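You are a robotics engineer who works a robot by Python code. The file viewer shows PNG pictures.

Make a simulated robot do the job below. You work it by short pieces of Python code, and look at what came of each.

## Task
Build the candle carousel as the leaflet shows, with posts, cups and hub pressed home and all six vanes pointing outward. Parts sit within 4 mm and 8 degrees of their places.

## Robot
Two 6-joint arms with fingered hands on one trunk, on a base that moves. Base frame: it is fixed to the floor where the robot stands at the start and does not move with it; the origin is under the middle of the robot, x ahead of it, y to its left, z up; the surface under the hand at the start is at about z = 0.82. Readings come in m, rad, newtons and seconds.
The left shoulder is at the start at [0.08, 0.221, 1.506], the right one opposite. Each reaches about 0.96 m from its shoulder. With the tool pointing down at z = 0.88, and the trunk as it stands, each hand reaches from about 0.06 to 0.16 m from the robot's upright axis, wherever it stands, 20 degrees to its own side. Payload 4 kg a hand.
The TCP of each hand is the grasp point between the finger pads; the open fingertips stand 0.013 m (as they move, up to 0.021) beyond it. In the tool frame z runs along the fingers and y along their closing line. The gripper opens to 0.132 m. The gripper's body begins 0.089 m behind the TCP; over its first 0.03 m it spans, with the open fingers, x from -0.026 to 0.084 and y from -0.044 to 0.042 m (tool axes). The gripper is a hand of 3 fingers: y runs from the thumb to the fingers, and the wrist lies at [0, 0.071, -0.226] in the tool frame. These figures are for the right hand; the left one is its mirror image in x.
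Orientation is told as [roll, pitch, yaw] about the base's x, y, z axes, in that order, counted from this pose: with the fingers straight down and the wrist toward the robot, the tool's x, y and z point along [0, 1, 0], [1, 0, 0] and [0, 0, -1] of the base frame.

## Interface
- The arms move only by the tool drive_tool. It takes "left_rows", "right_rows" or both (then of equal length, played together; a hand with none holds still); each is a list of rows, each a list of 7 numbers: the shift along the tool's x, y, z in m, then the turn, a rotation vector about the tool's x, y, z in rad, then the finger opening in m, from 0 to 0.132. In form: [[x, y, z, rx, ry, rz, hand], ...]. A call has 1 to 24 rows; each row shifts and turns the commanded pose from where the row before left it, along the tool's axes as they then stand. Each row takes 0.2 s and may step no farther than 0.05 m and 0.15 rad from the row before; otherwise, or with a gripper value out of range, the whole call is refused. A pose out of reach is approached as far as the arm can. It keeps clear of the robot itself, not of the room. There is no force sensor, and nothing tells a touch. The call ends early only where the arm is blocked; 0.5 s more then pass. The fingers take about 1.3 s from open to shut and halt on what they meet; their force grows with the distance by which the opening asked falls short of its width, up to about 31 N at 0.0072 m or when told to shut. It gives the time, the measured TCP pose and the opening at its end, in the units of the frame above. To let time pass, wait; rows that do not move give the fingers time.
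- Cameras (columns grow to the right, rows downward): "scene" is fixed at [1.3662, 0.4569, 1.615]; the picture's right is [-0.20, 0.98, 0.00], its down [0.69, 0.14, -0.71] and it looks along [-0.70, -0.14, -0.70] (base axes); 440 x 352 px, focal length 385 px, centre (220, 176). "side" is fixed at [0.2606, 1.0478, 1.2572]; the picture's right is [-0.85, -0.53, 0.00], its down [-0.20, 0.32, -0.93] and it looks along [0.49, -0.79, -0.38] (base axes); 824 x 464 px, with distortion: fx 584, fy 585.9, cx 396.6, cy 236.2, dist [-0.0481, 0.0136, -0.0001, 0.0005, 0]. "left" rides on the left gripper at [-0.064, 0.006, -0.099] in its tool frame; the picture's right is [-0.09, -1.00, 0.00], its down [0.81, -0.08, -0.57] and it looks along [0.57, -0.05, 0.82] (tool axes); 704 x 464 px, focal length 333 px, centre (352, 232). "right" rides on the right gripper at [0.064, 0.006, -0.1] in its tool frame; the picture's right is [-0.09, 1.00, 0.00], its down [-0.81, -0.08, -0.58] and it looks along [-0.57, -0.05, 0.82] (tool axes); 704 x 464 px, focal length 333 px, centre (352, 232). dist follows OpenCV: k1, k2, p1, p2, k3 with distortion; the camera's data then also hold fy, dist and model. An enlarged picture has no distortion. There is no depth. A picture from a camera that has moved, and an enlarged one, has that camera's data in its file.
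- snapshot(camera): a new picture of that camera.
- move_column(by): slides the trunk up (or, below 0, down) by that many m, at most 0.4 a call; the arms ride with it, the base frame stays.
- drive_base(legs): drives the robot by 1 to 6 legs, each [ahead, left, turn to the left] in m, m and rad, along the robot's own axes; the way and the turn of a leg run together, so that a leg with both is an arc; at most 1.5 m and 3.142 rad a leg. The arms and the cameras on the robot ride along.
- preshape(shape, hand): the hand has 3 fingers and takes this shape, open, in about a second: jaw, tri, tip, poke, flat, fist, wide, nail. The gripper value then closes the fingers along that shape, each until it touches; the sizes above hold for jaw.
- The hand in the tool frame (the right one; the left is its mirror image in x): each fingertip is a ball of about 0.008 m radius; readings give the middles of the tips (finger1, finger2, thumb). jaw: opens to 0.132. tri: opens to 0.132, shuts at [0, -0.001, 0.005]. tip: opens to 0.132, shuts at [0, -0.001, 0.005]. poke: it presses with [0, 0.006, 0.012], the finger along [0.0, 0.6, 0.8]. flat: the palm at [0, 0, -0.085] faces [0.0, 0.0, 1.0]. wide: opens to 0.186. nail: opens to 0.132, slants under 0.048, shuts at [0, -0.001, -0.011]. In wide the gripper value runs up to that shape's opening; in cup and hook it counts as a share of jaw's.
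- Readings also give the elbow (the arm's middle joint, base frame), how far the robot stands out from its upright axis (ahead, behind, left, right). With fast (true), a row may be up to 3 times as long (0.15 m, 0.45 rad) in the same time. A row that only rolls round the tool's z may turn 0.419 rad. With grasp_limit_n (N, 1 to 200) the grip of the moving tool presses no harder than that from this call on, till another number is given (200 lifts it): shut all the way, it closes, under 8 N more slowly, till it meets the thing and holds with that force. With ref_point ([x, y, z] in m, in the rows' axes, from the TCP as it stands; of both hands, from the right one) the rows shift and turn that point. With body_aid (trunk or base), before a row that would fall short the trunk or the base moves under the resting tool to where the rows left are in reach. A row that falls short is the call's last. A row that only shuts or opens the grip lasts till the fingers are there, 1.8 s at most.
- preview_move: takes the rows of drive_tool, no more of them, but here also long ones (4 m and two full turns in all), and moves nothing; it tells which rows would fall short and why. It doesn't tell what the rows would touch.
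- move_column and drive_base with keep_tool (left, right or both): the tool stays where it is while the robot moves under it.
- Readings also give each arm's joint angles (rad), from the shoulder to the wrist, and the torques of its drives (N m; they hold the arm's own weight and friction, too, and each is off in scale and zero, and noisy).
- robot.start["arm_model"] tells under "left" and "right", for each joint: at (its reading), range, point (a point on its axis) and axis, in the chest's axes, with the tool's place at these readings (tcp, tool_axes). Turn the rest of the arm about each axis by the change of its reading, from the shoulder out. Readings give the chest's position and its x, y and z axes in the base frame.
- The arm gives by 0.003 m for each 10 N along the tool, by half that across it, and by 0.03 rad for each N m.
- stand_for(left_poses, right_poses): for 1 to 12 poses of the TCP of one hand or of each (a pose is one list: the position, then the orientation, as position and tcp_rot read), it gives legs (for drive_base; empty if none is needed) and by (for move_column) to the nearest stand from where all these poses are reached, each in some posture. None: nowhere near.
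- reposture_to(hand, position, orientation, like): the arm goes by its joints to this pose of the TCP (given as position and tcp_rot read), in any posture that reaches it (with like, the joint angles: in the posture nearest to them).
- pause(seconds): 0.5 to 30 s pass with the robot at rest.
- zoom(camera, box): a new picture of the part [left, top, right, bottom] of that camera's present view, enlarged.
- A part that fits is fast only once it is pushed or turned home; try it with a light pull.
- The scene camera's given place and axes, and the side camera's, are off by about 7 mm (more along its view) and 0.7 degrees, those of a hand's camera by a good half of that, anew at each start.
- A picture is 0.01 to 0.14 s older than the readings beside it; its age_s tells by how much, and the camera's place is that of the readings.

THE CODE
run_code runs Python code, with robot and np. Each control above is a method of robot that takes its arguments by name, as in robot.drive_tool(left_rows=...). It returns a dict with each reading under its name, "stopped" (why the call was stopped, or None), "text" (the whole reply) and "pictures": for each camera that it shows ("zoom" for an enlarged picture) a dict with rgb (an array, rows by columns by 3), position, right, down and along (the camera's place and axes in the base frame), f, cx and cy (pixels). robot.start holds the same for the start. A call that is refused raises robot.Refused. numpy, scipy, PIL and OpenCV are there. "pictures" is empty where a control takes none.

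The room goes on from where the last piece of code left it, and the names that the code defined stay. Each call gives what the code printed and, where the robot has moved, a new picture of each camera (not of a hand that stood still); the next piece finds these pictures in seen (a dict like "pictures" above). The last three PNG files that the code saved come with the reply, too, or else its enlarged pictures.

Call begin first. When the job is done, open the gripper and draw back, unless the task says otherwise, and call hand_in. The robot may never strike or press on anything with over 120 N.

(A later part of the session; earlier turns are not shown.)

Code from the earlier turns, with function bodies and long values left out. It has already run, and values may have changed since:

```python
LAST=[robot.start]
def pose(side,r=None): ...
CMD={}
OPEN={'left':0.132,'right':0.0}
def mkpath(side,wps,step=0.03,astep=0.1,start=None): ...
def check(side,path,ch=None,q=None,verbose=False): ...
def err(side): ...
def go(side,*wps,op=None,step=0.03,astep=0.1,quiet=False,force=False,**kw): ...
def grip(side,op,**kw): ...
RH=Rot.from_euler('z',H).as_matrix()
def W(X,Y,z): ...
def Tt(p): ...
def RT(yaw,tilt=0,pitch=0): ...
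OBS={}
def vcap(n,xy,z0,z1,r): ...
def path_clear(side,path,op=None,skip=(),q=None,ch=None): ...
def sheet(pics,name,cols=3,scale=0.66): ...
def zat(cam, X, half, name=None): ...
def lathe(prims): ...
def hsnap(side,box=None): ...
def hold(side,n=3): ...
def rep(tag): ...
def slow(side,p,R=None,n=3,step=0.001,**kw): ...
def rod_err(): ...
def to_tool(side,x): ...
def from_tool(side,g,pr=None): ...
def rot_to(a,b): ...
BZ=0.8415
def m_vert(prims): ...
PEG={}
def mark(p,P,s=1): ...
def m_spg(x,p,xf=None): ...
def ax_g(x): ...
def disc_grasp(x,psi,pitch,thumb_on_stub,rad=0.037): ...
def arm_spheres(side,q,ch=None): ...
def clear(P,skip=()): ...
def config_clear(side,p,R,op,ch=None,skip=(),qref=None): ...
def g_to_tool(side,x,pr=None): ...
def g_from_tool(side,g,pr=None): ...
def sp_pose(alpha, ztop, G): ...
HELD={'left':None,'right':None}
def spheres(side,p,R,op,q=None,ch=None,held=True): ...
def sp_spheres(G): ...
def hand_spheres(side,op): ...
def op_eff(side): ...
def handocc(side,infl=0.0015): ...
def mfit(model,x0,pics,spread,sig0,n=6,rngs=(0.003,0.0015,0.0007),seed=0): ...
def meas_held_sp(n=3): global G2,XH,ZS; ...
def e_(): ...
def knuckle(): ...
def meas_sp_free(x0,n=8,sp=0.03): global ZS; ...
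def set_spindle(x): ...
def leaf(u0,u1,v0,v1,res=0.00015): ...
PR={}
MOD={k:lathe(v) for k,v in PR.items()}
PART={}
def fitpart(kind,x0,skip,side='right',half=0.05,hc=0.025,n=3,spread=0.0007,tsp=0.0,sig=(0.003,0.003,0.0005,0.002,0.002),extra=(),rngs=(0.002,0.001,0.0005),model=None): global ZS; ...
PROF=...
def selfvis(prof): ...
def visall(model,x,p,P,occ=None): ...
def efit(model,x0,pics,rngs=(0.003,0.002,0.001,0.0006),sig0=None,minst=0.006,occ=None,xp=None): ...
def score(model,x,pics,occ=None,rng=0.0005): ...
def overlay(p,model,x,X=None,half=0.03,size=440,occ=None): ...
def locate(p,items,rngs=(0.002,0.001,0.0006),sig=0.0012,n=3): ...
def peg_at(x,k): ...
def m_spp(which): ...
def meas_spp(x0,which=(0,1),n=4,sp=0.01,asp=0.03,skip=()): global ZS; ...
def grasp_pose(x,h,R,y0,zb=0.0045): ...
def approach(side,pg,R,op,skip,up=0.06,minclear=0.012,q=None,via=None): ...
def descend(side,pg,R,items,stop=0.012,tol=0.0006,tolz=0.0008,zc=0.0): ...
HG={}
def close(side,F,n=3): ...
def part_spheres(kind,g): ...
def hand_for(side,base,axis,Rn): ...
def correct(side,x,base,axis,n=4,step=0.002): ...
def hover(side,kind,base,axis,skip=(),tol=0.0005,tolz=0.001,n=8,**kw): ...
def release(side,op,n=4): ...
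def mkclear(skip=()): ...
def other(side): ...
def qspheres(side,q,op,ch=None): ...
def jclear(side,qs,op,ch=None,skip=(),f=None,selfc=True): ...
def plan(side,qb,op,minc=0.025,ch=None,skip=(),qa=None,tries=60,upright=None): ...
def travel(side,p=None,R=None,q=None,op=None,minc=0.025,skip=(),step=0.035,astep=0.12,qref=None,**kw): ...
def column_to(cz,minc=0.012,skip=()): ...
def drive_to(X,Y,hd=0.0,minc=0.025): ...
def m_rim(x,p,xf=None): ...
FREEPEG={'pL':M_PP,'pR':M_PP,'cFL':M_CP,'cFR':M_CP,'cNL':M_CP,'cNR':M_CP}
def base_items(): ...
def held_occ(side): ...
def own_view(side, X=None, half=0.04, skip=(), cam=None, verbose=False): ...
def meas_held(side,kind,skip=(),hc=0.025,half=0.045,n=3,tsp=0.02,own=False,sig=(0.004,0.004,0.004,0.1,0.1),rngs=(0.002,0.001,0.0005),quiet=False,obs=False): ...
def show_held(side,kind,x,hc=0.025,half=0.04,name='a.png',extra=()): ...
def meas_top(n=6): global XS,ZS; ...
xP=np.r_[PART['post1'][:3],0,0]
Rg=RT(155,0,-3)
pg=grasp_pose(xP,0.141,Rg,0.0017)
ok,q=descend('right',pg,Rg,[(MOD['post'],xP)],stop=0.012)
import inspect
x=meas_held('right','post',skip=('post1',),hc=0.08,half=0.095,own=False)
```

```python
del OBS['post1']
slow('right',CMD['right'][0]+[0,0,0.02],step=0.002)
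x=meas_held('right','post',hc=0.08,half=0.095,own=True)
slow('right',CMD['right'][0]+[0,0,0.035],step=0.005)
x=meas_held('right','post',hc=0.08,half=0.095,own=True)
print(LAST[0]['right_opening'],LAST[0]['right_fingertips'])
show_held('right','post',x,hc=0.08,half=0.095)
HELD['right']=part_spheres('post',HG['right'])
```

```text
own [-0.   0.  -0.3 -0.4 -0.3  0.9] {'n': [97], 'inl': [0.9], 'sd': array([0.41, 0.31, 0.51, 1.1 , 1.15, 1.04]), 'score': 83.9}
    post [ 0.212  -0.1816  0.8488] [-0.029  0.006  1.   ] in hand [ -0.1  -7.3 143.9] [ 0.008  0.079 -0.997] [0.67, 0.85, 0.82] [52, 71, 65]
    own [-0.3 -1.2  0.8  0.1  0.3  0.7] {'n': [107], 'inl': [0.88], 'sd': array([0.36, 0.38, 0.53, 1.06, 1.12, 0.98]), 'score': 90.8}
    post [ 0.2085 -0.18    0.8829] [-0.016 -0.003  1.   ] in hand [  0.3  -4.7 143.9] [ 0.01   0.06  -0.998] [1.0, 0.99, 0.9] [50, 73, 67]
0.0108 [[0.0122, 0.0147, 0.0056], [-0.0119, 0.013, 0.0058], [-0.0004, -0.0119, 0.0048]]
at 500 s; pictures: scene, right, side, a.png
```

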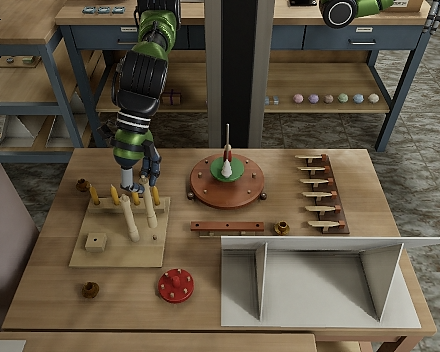

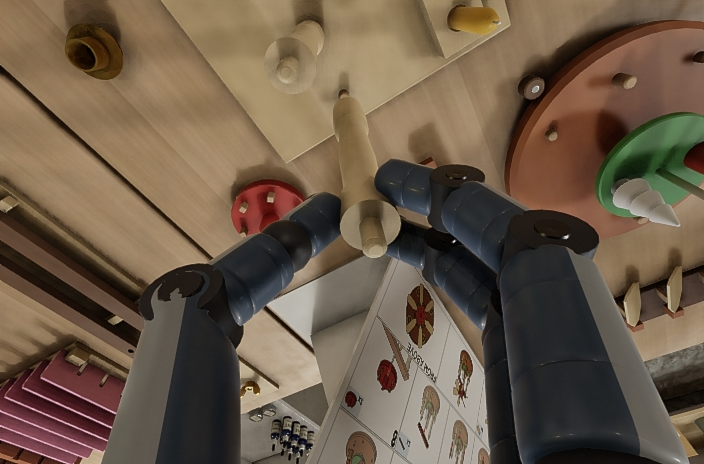

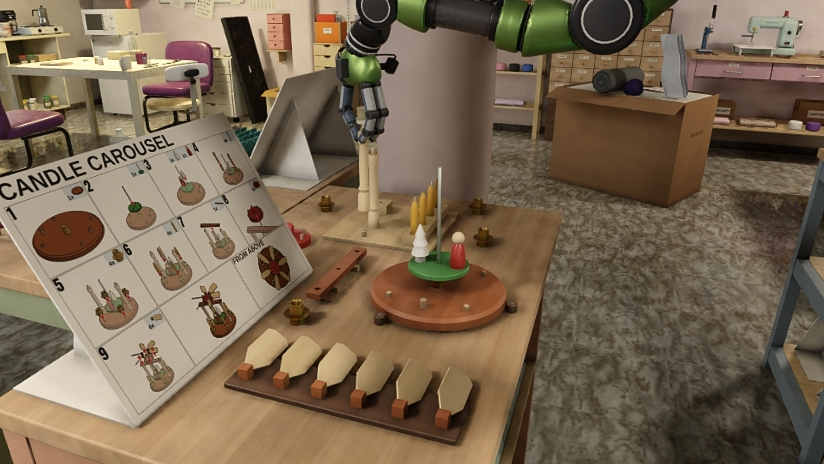

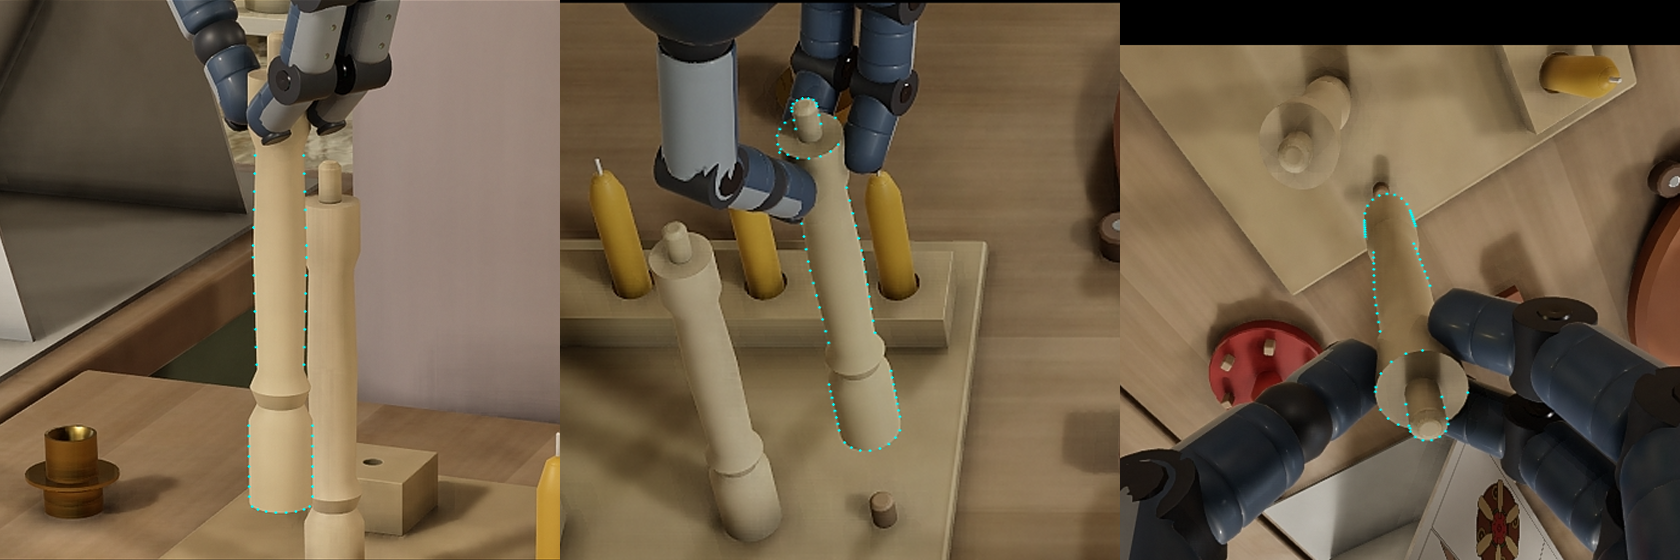

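```python
UP=np.array([0,0,1.])
Rn=RT(155,0,-3)
wps=[hand_for('right',W(X,Y,z),UP,Rn) for X,Y,z in [(0.19,-0.14,0.885),(0.12,-0.04,0.885),(0.10,0.06,0.885),(0.04,0.075,0.882)]]+[hand_for('right',np.r_[PEG['pL'][:2],0.872],UP,Rn)]
path=mkpath('right',wps,0.012)
print(check('right',path)[:2], path_clear('right',path,0.012,()))
pe,Re=hand_for('right',np.r_[PEG['pL'][:2],BZ],UP,Rn)
print(path_clear('right',mkpath('right',wps+[(pe,Re)],0.012),0.012,('pegpL',)))
print(OBS.keys(),PEG['pL'])
```

```text
(np.float64(7.657640562739154e-11), np.float64(0.0377438877107672)) ((0.0095, 'pegpL', 33), np.float64(7.657640562739154e-11))
((-0.002, 'base', 36), np.float64(7.657640562739154e-11))
dict_keys(['leaf0', 'leaf1', 'leaf2', 'leaf3', 'leaf4', 'leaf5', 'leaf6', 'leaf7', 'leaf8', 'leaf9', 'leaf10', 'leaf11', 'leaf12', 'leaf13', 'leaf14', 'leaf15', 'leafback', 'pillar', 'post2', 'w1', 'w2', 'w3', 'w4', 'cupA', 'cupB', 'cupC', 'cupD', 'hub', 'bar', 'bush', 'v0', 'v1', 'v2', 'v3', 'v4', 'v5', 'holder', 'pegpL', 'pegpR', 'pegcFL', 'pegcFR', 'pegcNL', 'pegcNR', 'tree', 'spindle', 'spindle_d0', 'spindle_d1', 'spindle_d2', 'spindle_d3', 'spindle_d4', 'spindle_d5', 'spindle_d6', 'spindle_d7', 'spindle_d8', 'spindle_d9', 'fig']) [0.6124 0.3924 0.8423]
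at 500 s; pictures: none, as the robot has not moved
```

```python
go('right',*wps,step=0.012)
tp=np.r_[PEG['pL'][:2],0.864]
x=meas_held('right','post',hc=0.08,half=0.095,own=True)
correct('right',x,tp+[0,0,0.002],UP)
x=meas_held('right','post',hc=0.08,half=0.095,own=True)
print('target',Tt(tp))
zs=[zat('side',tp,0.03),zat('scene',tp,0.03)]
sheet([overlay(z_,MOD['post'],x,tp,0.03,560) for z_ in zs]+[hsnap('right',[292,90,472,225])],'a.png',cols=3,scale=1)
```

```text
right at [0.6172 0.3934 1.0189] err mm/deg [0.48 0.23 3.  ] [0.13 0.2  0.13] open 0.0104
    own [ 0.   0.3 -1.2 -0.4  0.2 -0.7] {'n': [89], 'inl': [0.79], 'sd': array([0.36, 0.36, 0.31, 1.22, 1.16, 1.08]), 'score': 61.8}
    post [0.0039 0.0727 0.8726] [ 0.015 -0.007  1.   ] in hand [  0.4  -3.5 146.4] [ 0.009  0.048 -0.999] [0.62, 0.91, 0.49] [52, 57, 61]
    own [ 0.6 -0.2 -1.  -0.4 -0.4  0.8] {'n': [82], 'inl': [0.87], 'sd': array([0.38, 0.34, 0.31, 1.19, 1.24, 1.06]), 'score': 61.7}
    post [0.0029 0.0702 0.8659] [-0.008  0.006  1.   ] in hand [  0.8  -4.4 146.4] [ 0.01   0.055 -0.998] [0.96, 0.98, 0.65] [52, 59, 55]
target [0.0051 0.0717 0.864 ]
at 509 s; pictures: scene, right, side
```

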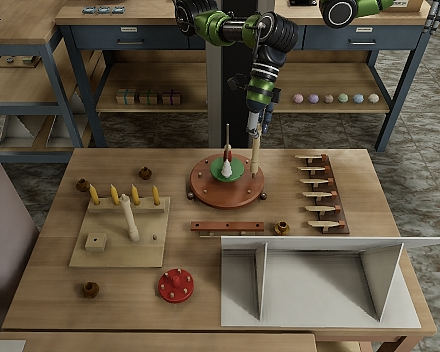

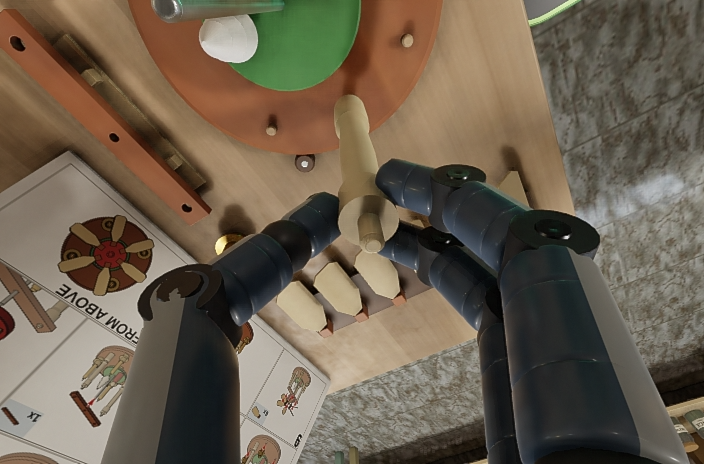

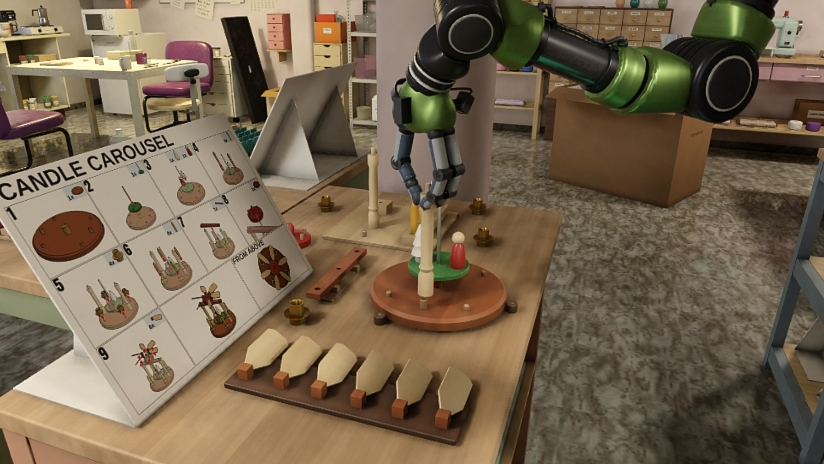

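View /workdir/runs/start0/a.png

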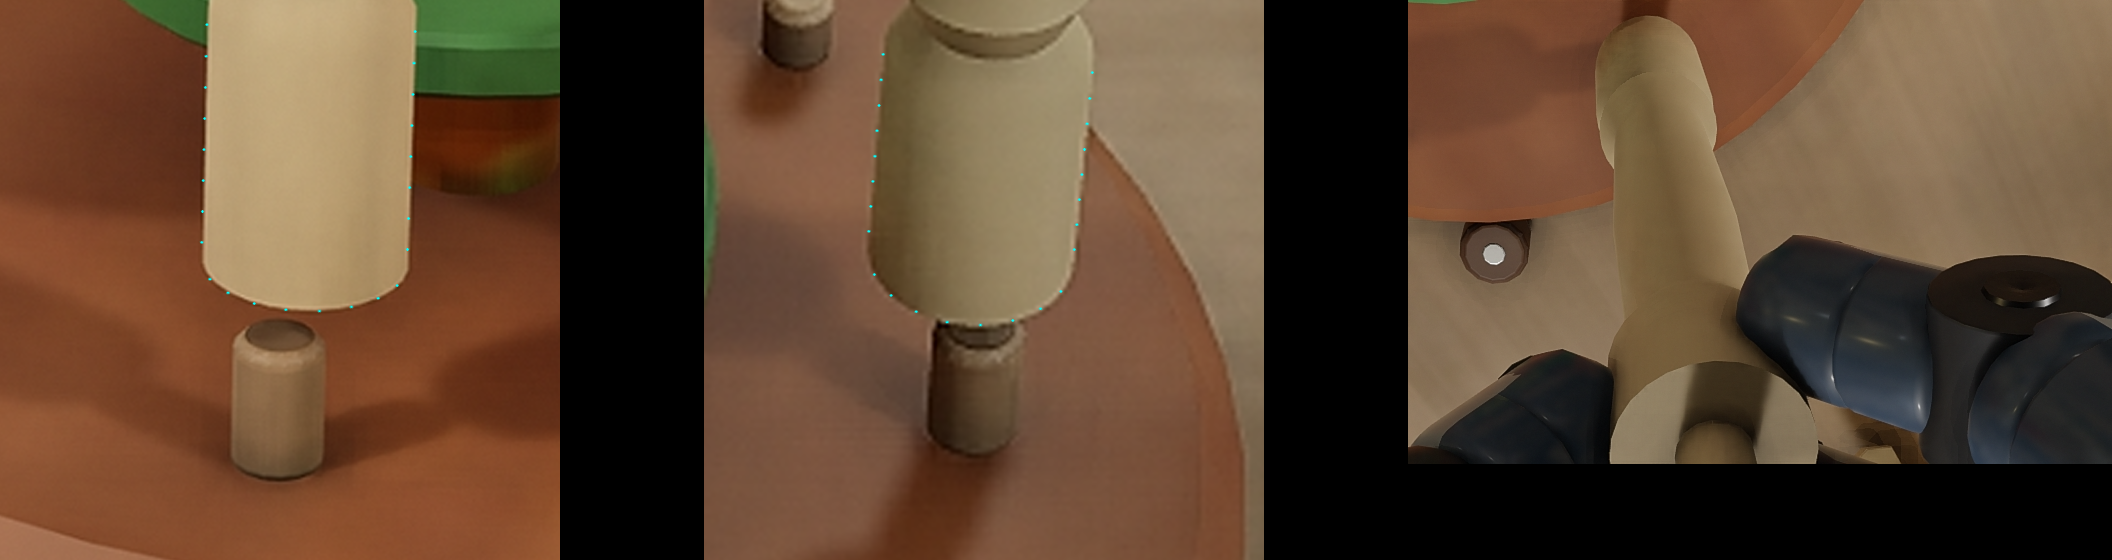

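```python
def foot_view(side,kind,x,tp,half=0.03,hc=0.0):
    zs=[zat('side',tp,half),zat('scene',tp,half)]
    sheet([overlay(z_,MOD[kind],x,tp,half,560) for z_ in zs],'a.png',cols=2,scale=1)
tp=np.r_[PEG['pL'][:2],0.8615]
ok,x=hover('right','post',tp,UP,hc=0.08,half=0.095,tol=0.0005,tolz=0.0012)
if ok:
    slow('right',CMD['right'][0]-[0,0,0.009],step=0.001)
    x=meas_held('right','post',hc=0.08,half=0.095); print(err('right'))
foot_view('right','post',x,tp)
```

```text
servo 0 [-2.41 -1.4   4.44]
  servo 1 [ 0.69 -0.66  0.57]
  servo 2 [0.21 0.51 0.72]
  servo 3 [-0.53  1.18  0.12]
  servo 4 [-0.7  -0.35 -0.38]
  servo 5 [-0.91 -1.68 -1.55]
  servo 6 [-1.45 -1.48  0.37]
  servo 7 [ 0.58 -0.49  0.21]
    post [0.0057 0.0712 0.8617] [0.013 0.019 1.   ] in hand [  3.1  -1.8 145.5] [-0.012  0.042 -0.999]
at 517 s; pictures: scene, right, side, a.png
```

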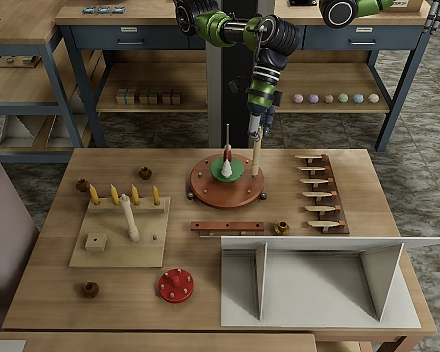

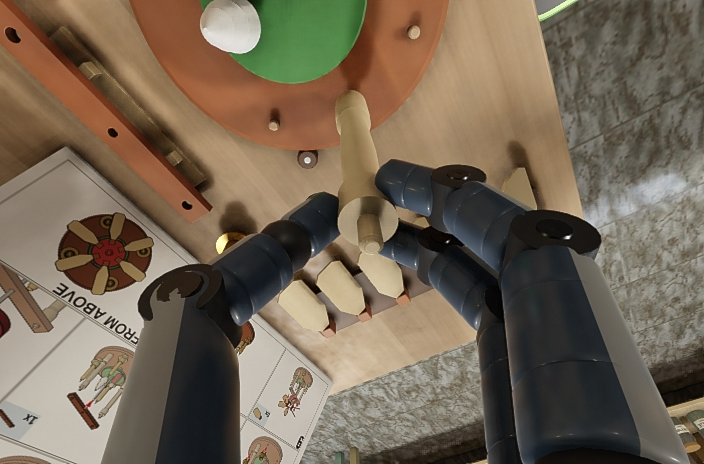

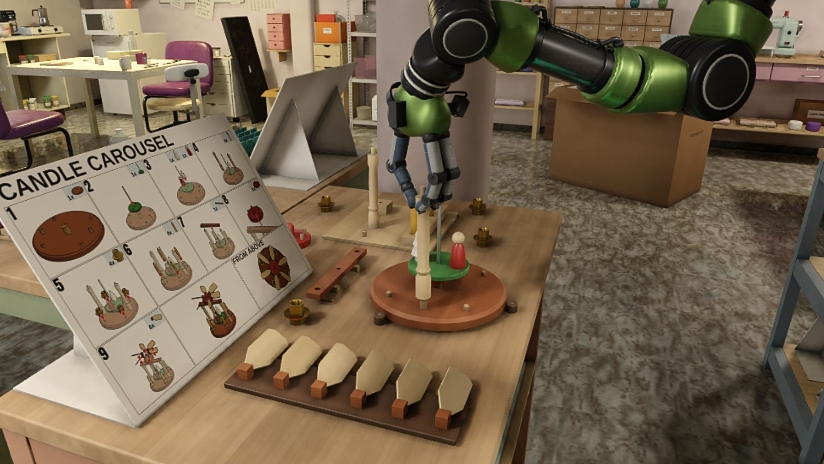

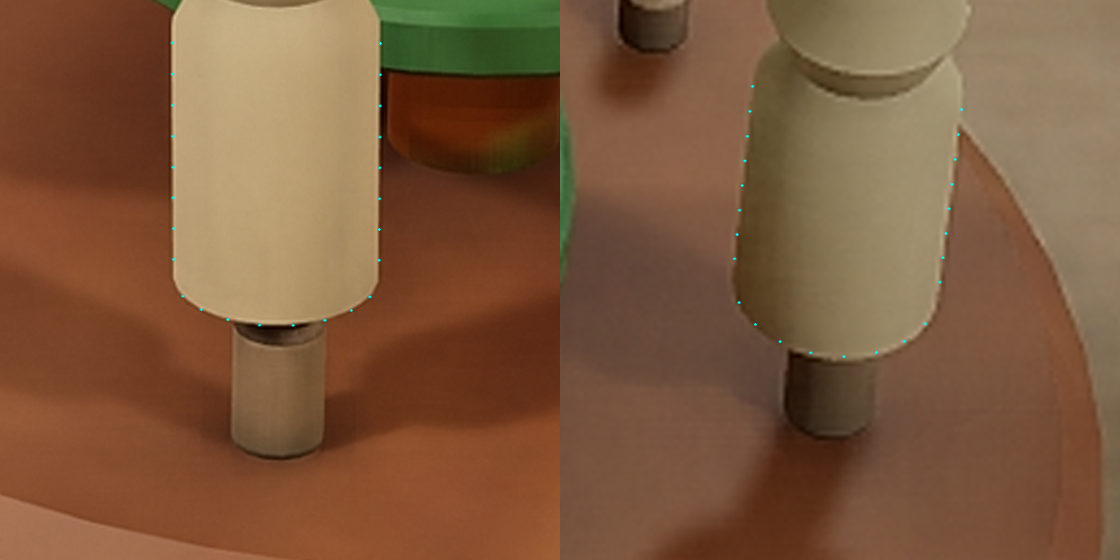

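```python
slow('right',CMD['right'][0]+RH@np.array([-0.0003,0.0003,-0.004]),step=0.001)
x=meas_held('right','post',hc=0.08,half=0.095); print(err('right'))
if np.linalg.norm(x[:2]-PEG['pL'][:2])<0.0015:
    slow('right',CMD['right'][0]-[0,0,0.006],step=0.001)
    x=meas_held('right','post',hc=0.08,half=0.095); print(err('right'))
foot_view('right','post',x,tp)
```

```text
post [0.005  0.0712 0.8584] [0.012 0.02  1.   ] in hand [  3.9  -1.6 145.5] [-0.012  0.043 -0.999] [0.91, 0.96] [54, 57]
(array([ 0.4453, -0.5017,  3.1073]), array([ 0.0156,  0.1231, -0.0371]))
    post [0.0045 0.0716 0.8521] [0.013 0.017 1.   ] in hand [  4.2  -1.7 145.4] [-0.01   0.042 -0.999] [0.92, 0.96] [53, 56]
(array([-0.0547,  0.0983,  2.7073]), array([ 0.0156,  0.1231, -0.0371]))
at 520 s; pictures: scene, right, side, a.png
```

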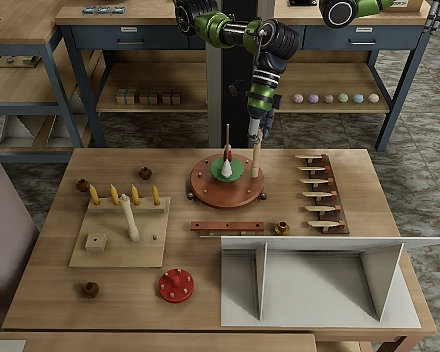

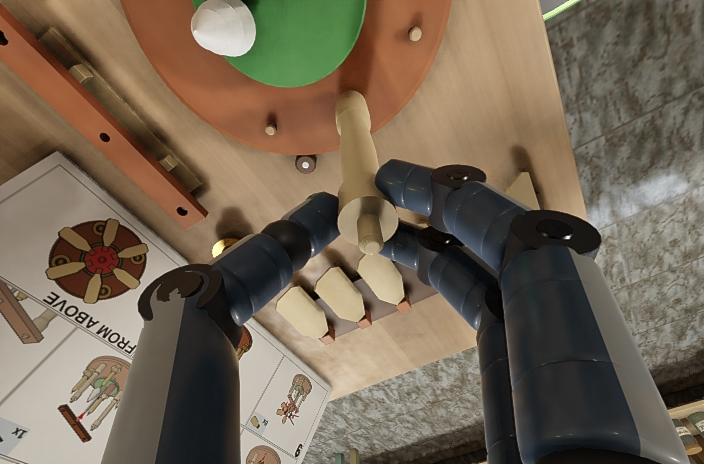

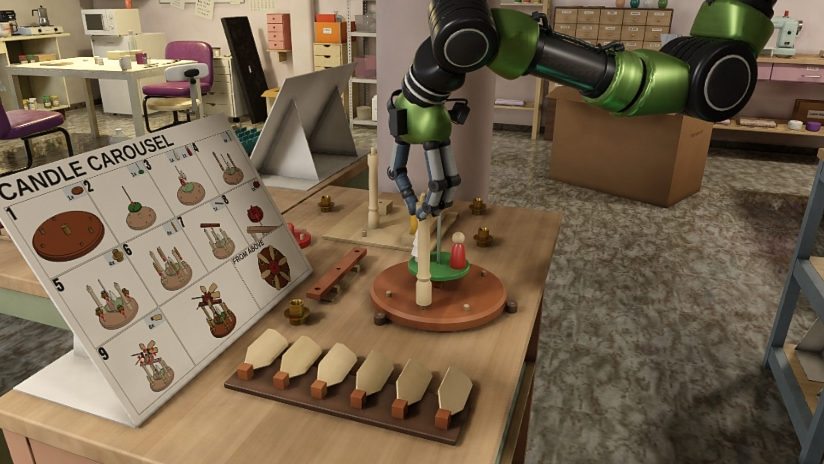

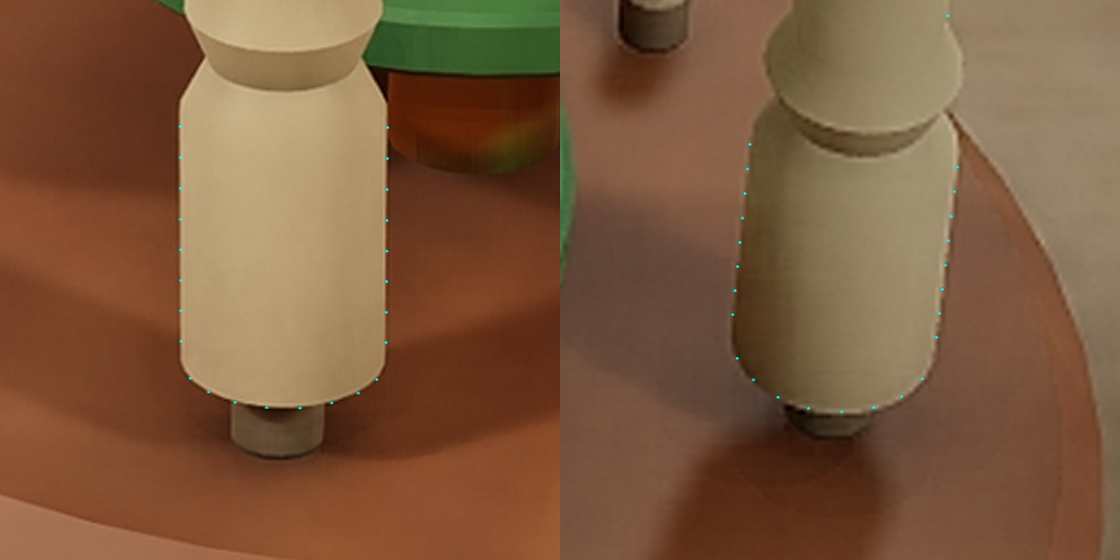

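```python
correct('right',x,np.r_[x[:2],x[2]],UP,step=0.001)
x=meas_held('right','post',hc=0.08,half=0.095); print(err('right'))
for k in range(4):
    slow('right',CMD['right'][0]-[0,0,0.003],step=0.001)
    x=meas_held('right','post',hc=0.08,half=0.095); print(k,err('right')[0].round(1),LAST[0]['right_opening'])
    if err('right')[0][2]>0.006*1000: break
foot_view('right','post',x,tp)
```

```text
post [0.0046 0.0717 0.8515] [ 0. -0.  1.] in hand [  3.2  -3.3 146.9] [-0.012  0.043 -0.999] [0.98, 0.98] [54, 58]
(array([-1.5166, -0.6633,  3.6985]), array([0.1452, 0.2185, 0.0797]))
    post [0.0046 0.0717 0.8491] [-0.005 -0.001  1.   ] in hand [  3.1  -2.4 144.8] [-0.013  0.047 -0.999] [0.9, 0.96] [59, 57]
0 [-1.  -1.4  2.1] 0.0103
    post [0.0046 0.0717 0.8466] [-0.004  0.     1.   ] in hand [  4.1  -2.  145.2] [-0.014  0.047 -0.999] [0.92, 0.98] [53, 57]
1 [-0.4 -0.5  3. ] 0.0103
    post [0.0047 0.0717 0.8432] [-0.011  0.001  1.   ] in hand [  3.8  -4.  145.2] [-0.011  0.053 -0.999] [0.95, 0.98] [56, 56]
2 [-2.3 -0.3  2.7] 0.0103
    post [0.0049 0.0718 0.8423] [-0.006  0.001  1.   ] in hand [  3.5  -2.7 145.9] [-0.015  0.047 -0.999] [0.96, 0.98] [56, 56]
3 [-1.1 -0.8  5.5] 0.0104
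at 525 s; pictures: scene, right, side, a.png
```

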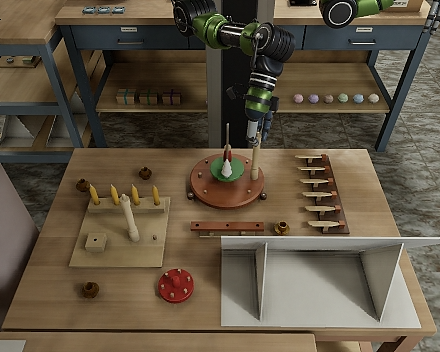

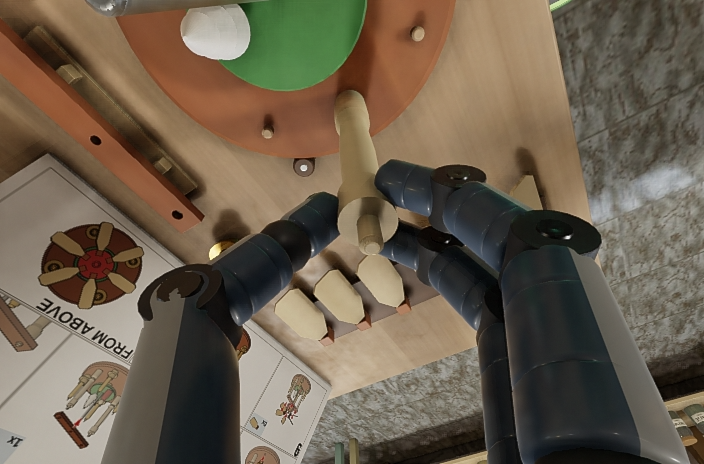

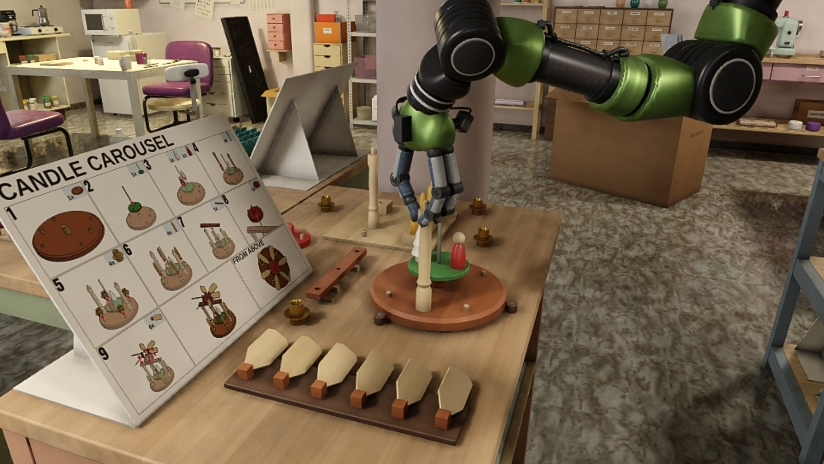

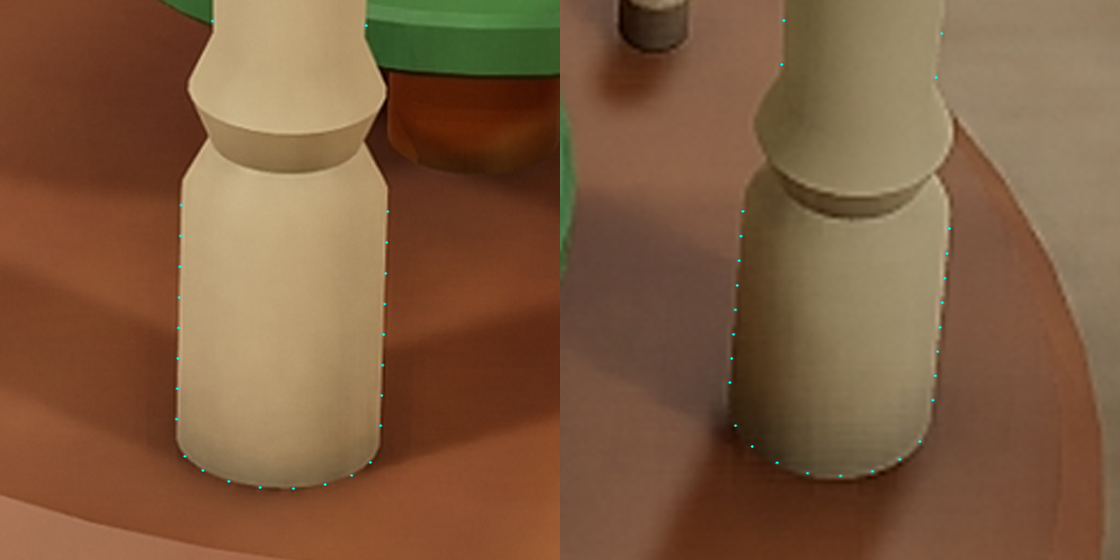

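```python
for k in range(2):
    slow('right',CMD['right'][0]-[0,0,0.0025],step=0.001); hold('right',2)
    x=meas_held('right','post',hc=0.08,half=0.095); print(k,err('right')[0].round(1),LAST[0]['right_opening'],LAST[0]['right_fingertips'])
foot_view('right','post',x,tp)
print(LAST[0]['text'])
```

```text
post [0.0048 0.0718 0.8401] [-0.001 -0.     1.   ] in hand [  5.5  -2.1 146.1] [-0.018  0.043 -0.999] [0.9, 0.89] [51, 55]
0 [-0.1  0.6  5.9] 0.0108 [[0.0124, 0.0149, 0.0043], [-0.0117, 0.0106, 0.0052], [0.0004, -0.0122, 0.0036]]
    post [0.0049 0.0718 0.8424] [-0.002  0.003  1.   ] in hand [  5.5  -2.2 143.6] [-0.019  0.043 -0.999] [0.95, 0.98] [58, 56]
1 [-0.5  1.   8.2] 0.0109 [[0.0124, 0.0149, 0.0043], [-0.0117, 0.0106, 0.0052], [-0.0005, -0.0128, 0.0043]]
time_s: 527.5
left_position: [-0.0147, 0.8803, 1.0513]
left_tcp_rot: [-0.004, -0.008, -0.221]
left_opening: 0.0598
left_shape: jaw
left_fingertips: [[-0.0127, 0.0375, 0.0053], [0.0121, 0.0371, 0.0046], [0.0, -0.0391, 0.0043]]
left_joint angles: [1.566, 0.108, 0.0, 2.004, -0.637, -1.752, -2.217]
left_joint torques: [0.95, 12.37, -1.13, 5.73, -0.46, 0.39, 0.07]
left_elbow: [0.1119, 0.5588, 1.1334]
right_position: [0.6164, 0.3946, 0.986]
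right_tcp_rot: [-0.017, -0.04, 2.897]
right_opening: 0.0109
right_shape: jaw
right_fingertips: [[0.0124, 0.0149, 0.0043], [-0.0117, 0.0106, 0.0052], [-0.0005, -0.0128, 0.0043]]
right_joint angles: [-0.607, 0.321, 0.0, 1.522, -0.553, -1.477, -2.138]
right_joint torques: [1.15, 7.36, 1.89, 1.65, 0.81, 0.03, -0.18]
right_elbow: [0.3221, 0.1595, 1.1601]
right joints allow a turn about the tool's z of: [0.873, -0.698]
trunk travel left (down, up): [-0.754, 0.086]
robot x, y, heading: [0.09, 0.2491, 0.196]
stands out: [0.602, 0.29, 0.682, 0.319]
chest position: [0.0915, 0.2508, 1.5042]
chest axes: [[0.9808, 0.1949, -0.0002], [-0.1949, 0.9808, -0.0013], [-0.0001, 0.0013, 1.0]]
at 528 s; pictures: scene, side, a.png
```

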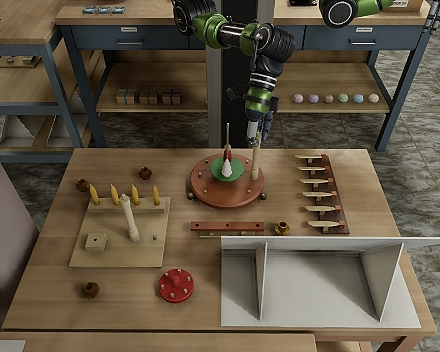

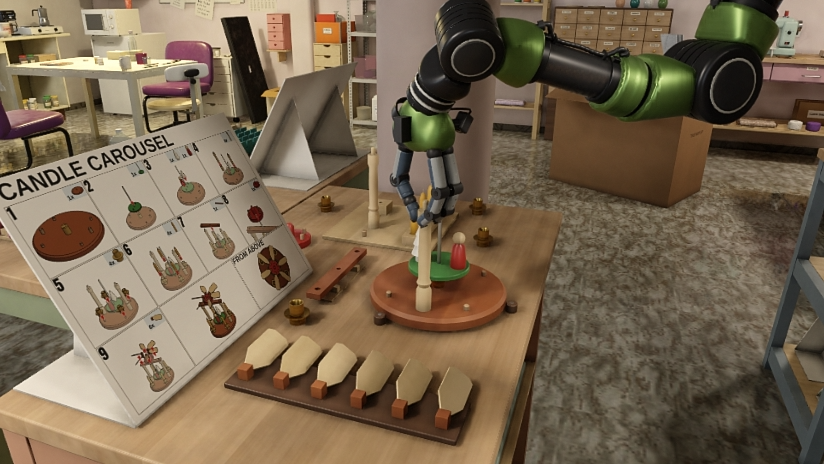

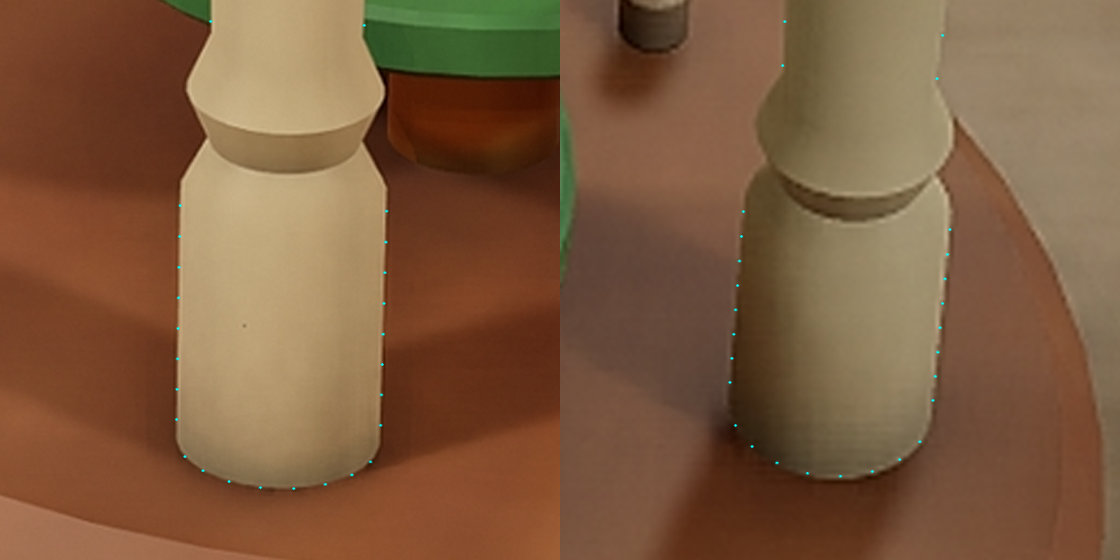

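```python
slow('right',CMD['right'][0]+[0,0,0.006],step=0.001)
print(err('right')[0].round(1), pose('right')[0])
close('right',1.5)
z0=pose('right')[0][2]
slow('right',CMD['right'][0]+[0,0,0.006],step=0.001); hold('right',2)
print(err('right')[0].round(1), pose('right')[0][2]-z0)
x,info=fitpart('post',np.r_[PEG['pL'][:2],BZ,0,0],(),hc=0.08,half=0.095,tsp=0.02,sig=(0.004,0.004,0.004,0.1,0.1)); print(Tt(x[:3]),x[3:],info['inl'])
foot_view('right','post',x,tp,half=0.04)
```

```text
[-0.6  0.9  2.8] [0.6163 0.3945 0.9866]
closed 0.0118 [[0.0111, 0.0159, 0.0051], [-0.0122, 0.0141, 0.0046], [-0.0003, -0.0138, 0.0044]]
[-0.6 -1.5  2.3] 0.00539999999999996
[0.0049 0.0718 0.8424] [-0.0017  0.0008] [0.97, 0.98]
at 533 s; pictures: scene, right, side, a.png
```

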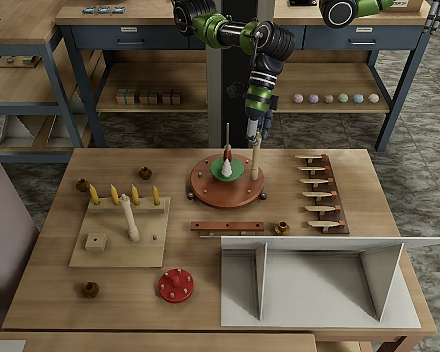

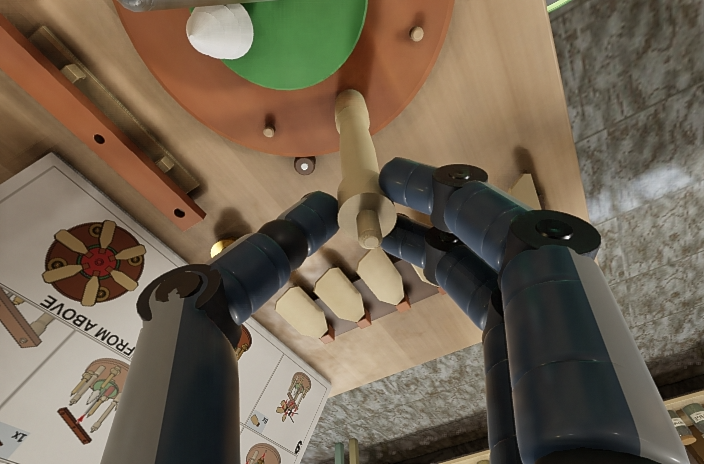

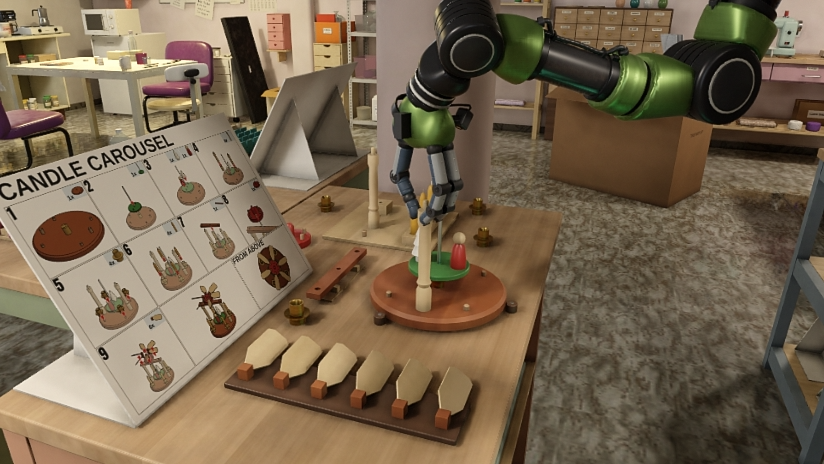

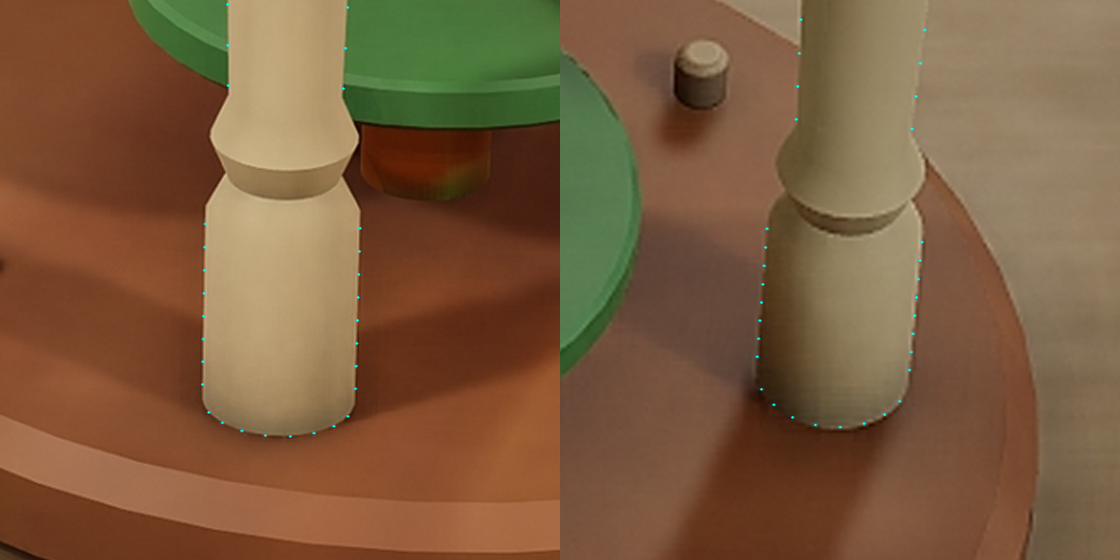

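```python
XPOST={'pL':x.copy()}
release('right',0.04); grip('right',0.04,grasp_limit_n=200,quiet=True)
slow('right',CMD['right'][0]+[0,0,0.03],step=0.004)
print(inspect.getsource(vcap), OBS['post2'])
FREEPEG.pop('pL',None); OBS.pop('pegpL',None)
go('right',(CMD['right'][0]+[0,0,0.05],CMD['right'][1]),step=0.015)
```

```text
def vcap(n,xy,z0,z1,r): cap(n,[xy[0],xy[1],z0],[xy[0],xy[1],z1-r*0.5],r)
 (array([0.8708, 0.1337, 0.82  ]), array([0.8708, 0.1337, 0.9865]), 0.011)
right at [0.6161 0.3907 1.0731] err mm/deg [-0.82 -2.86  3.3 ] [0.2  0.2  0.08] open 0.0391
at 539 s; pictures: scene, right, side
```

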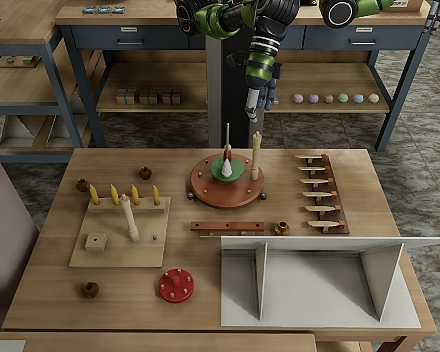

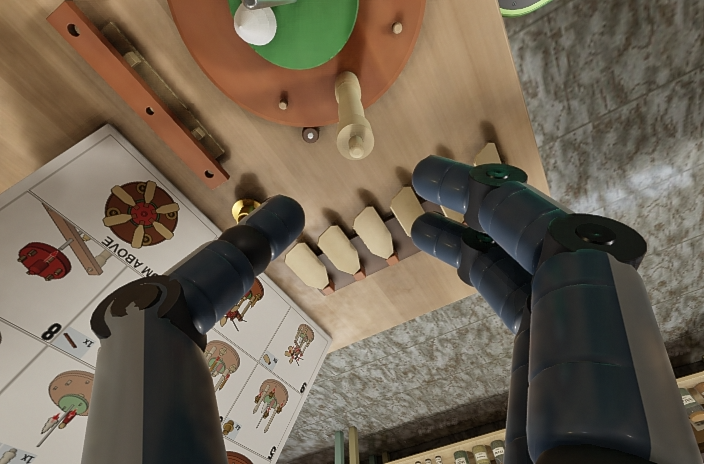

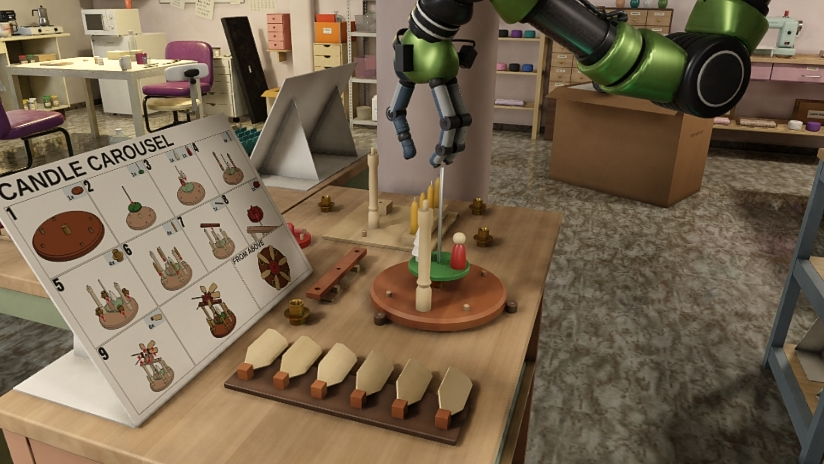

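```python
vcap('postL',PEG['pL'],BZ,BZ+0.164,0.011)
xP,info=fitpart('post',np.r_[W(0.2104,-0.2313,0.8275),0,0],('post2',),hc=0.08,half=0.095,tsp=0.01,sig=(0.003,0.003,0.001,0.03,0.03)); print(Tt(xP[:3]),xP[3:],info['inl'])
Rg=RT(150,0,-3); pg=grasp_pose(xP,0.141,Rg,0.0022)
# check the placing pose too
print(config_clear('right',grasp_pose(np.r_[PEG['pR'][:2],BZ,0,0],0.141,Rg,0.0022),Rg,0.036,None,(),None))
wp=[(W(0.12,-0.02,1.07),Rg),(pg+[0,0,0.085],Rg),(pg+[0,0,0.05],Rg)]
path=mkpath('right',wp,0.02); print(check('right',path)[:2],path_clear('right',path,0.04,()))
go('right',*wp,op=0.036,step=0.02)
ok,q=descend('right',pg,Rg,[(MOD['post'],xP)])
print(ok)
```

```text
[ 0.2104 -0.2313  0.8277] [-0.0014  0.0003] [0.94, 0.93]
(array([-0.31,  0.17,  0.  ,  1.73, -0.47, -1.45, -2.35]), [('spindle', 0.04), ('fig', 0.061), ('tree', 0.067)])
(np.float64(2.248278812022e-08), np.float64(0.05549979854897957)) ((0.0239, 'post2', 21), np.float64(2.248278812022e-08))
right at [0.872  0.133  1.0236] err mm/deg [-1.41  0.16  0.49] [0.28 0.12 0.05] open 0.0367
    vis-read [-0.3 -0.6  1.1] [0.95] [74]
  above [-2.81 -1.12  2.21]
    vis-read [-0.8 -0.8  1.4] [0.97] [75]
  servo 0 [0.08 0.16 0.67]
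True
at 550 s; pictures: scene, right, side, 810_zoom.png, 814_zoom.png, 816_zoom.png
```

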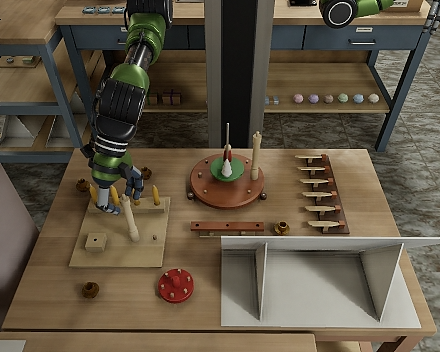

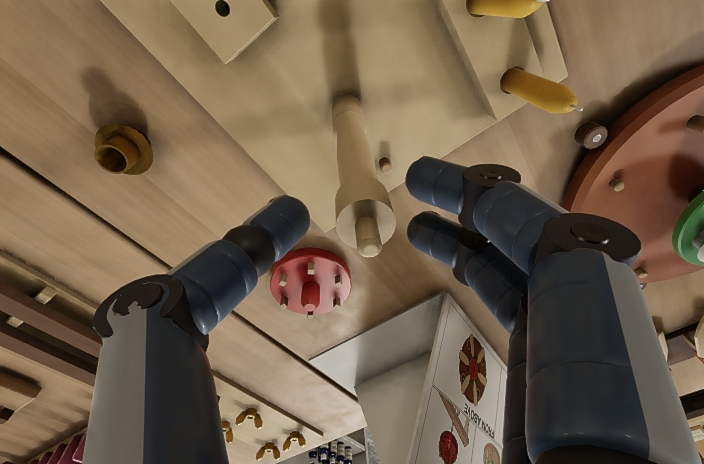

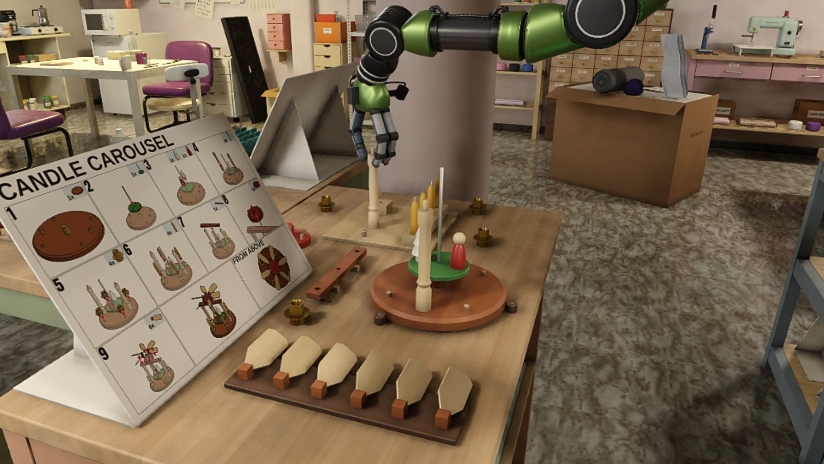

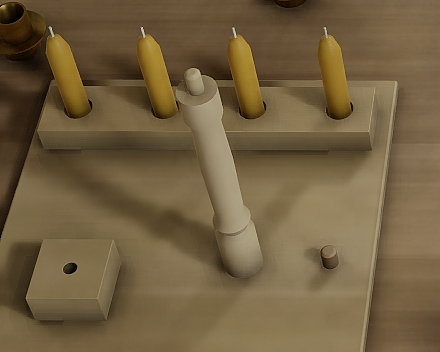

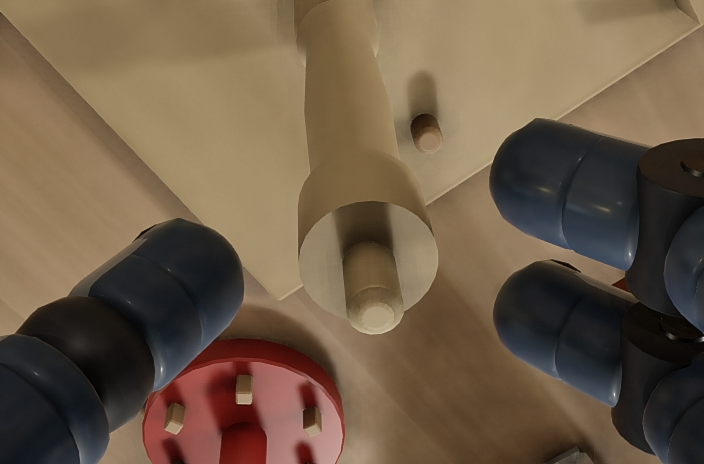

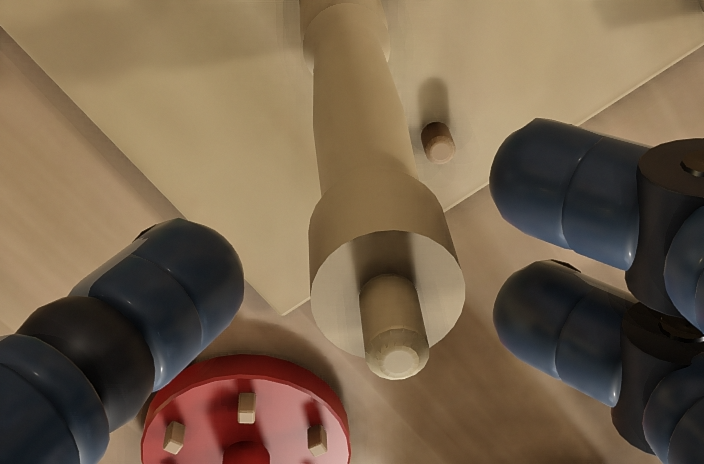

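```python
HG['right']=to_tool('right',xP); close('right',6); close('right',20)
del OBS['post2']
slow('right',CMD['right'][0]+[0,0,0.02],step=0.002)
slow('right',CMD['right'][0]+[0,0,0.035],step=0.005)
x=meas_held('right','post',hc=0.08,half=0.095,own=True)
HELD['right']=part_spheres('post',HG['right'])
Rn=RT(150,0,-3)
wps=[hand_for('right',W(X,Y,z),UP,Rn) for X,Y,z in [(0.19,-0.15,0.885),(0.10,-0.11,0.885),(0.04,-0.088,0.882)]]+[hand_for('right',np.r_[PEG['pR'][:2],0.870],UP,Rn)]
path=mkpath('right',wps,0.012)
print(check('right',path)[:2], path_clear('right',path,0.012,()),path_clear('right',path,0.012,('pegpR',)))
```

```text
closed 0.0136 [[0.0119, 0.0143, 0.0052], [-0.0125, 0.0129, 0.0042], [-0.0002, -0.0151, 0.0042]]
closed 0.0132 [[0.0123, 0.0127, 0.005], [-0.0118, 0.0122, 0.0051], [0.0005, -0.0144, 0.0036]]
    own [-0.1  1.1  0.8 -0.5 -0.5 -0.4] {'n': [118], 'inl': [0.84], 'sd': array([0.45, 0.33, 0.62, 1.1 , 1.23, 0.81]), 'score': 98.1}
    post [ 0.2123 -0.2341  0.8836] [-0.016  0.013  1.   ] in hand [  0.7  -7.8 143.4] [-0.007  0.076 -0.997] [0.98, 0.85, 0.78] [54, 75, 64]
(np.float64(1.976201398485945e-09), np.float64(0.05572134847618293)) ((0.0075, 'pegpR', 24), np.float64(1.976201398485945e-09)) ((0.0188, 'spindle_d6', 24), np.float64(1.976201398485945e-09))
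at 558 s; pictures: scene, right, side, 825_zoom.png, 826_zoom.png, 827_zoom.png
```

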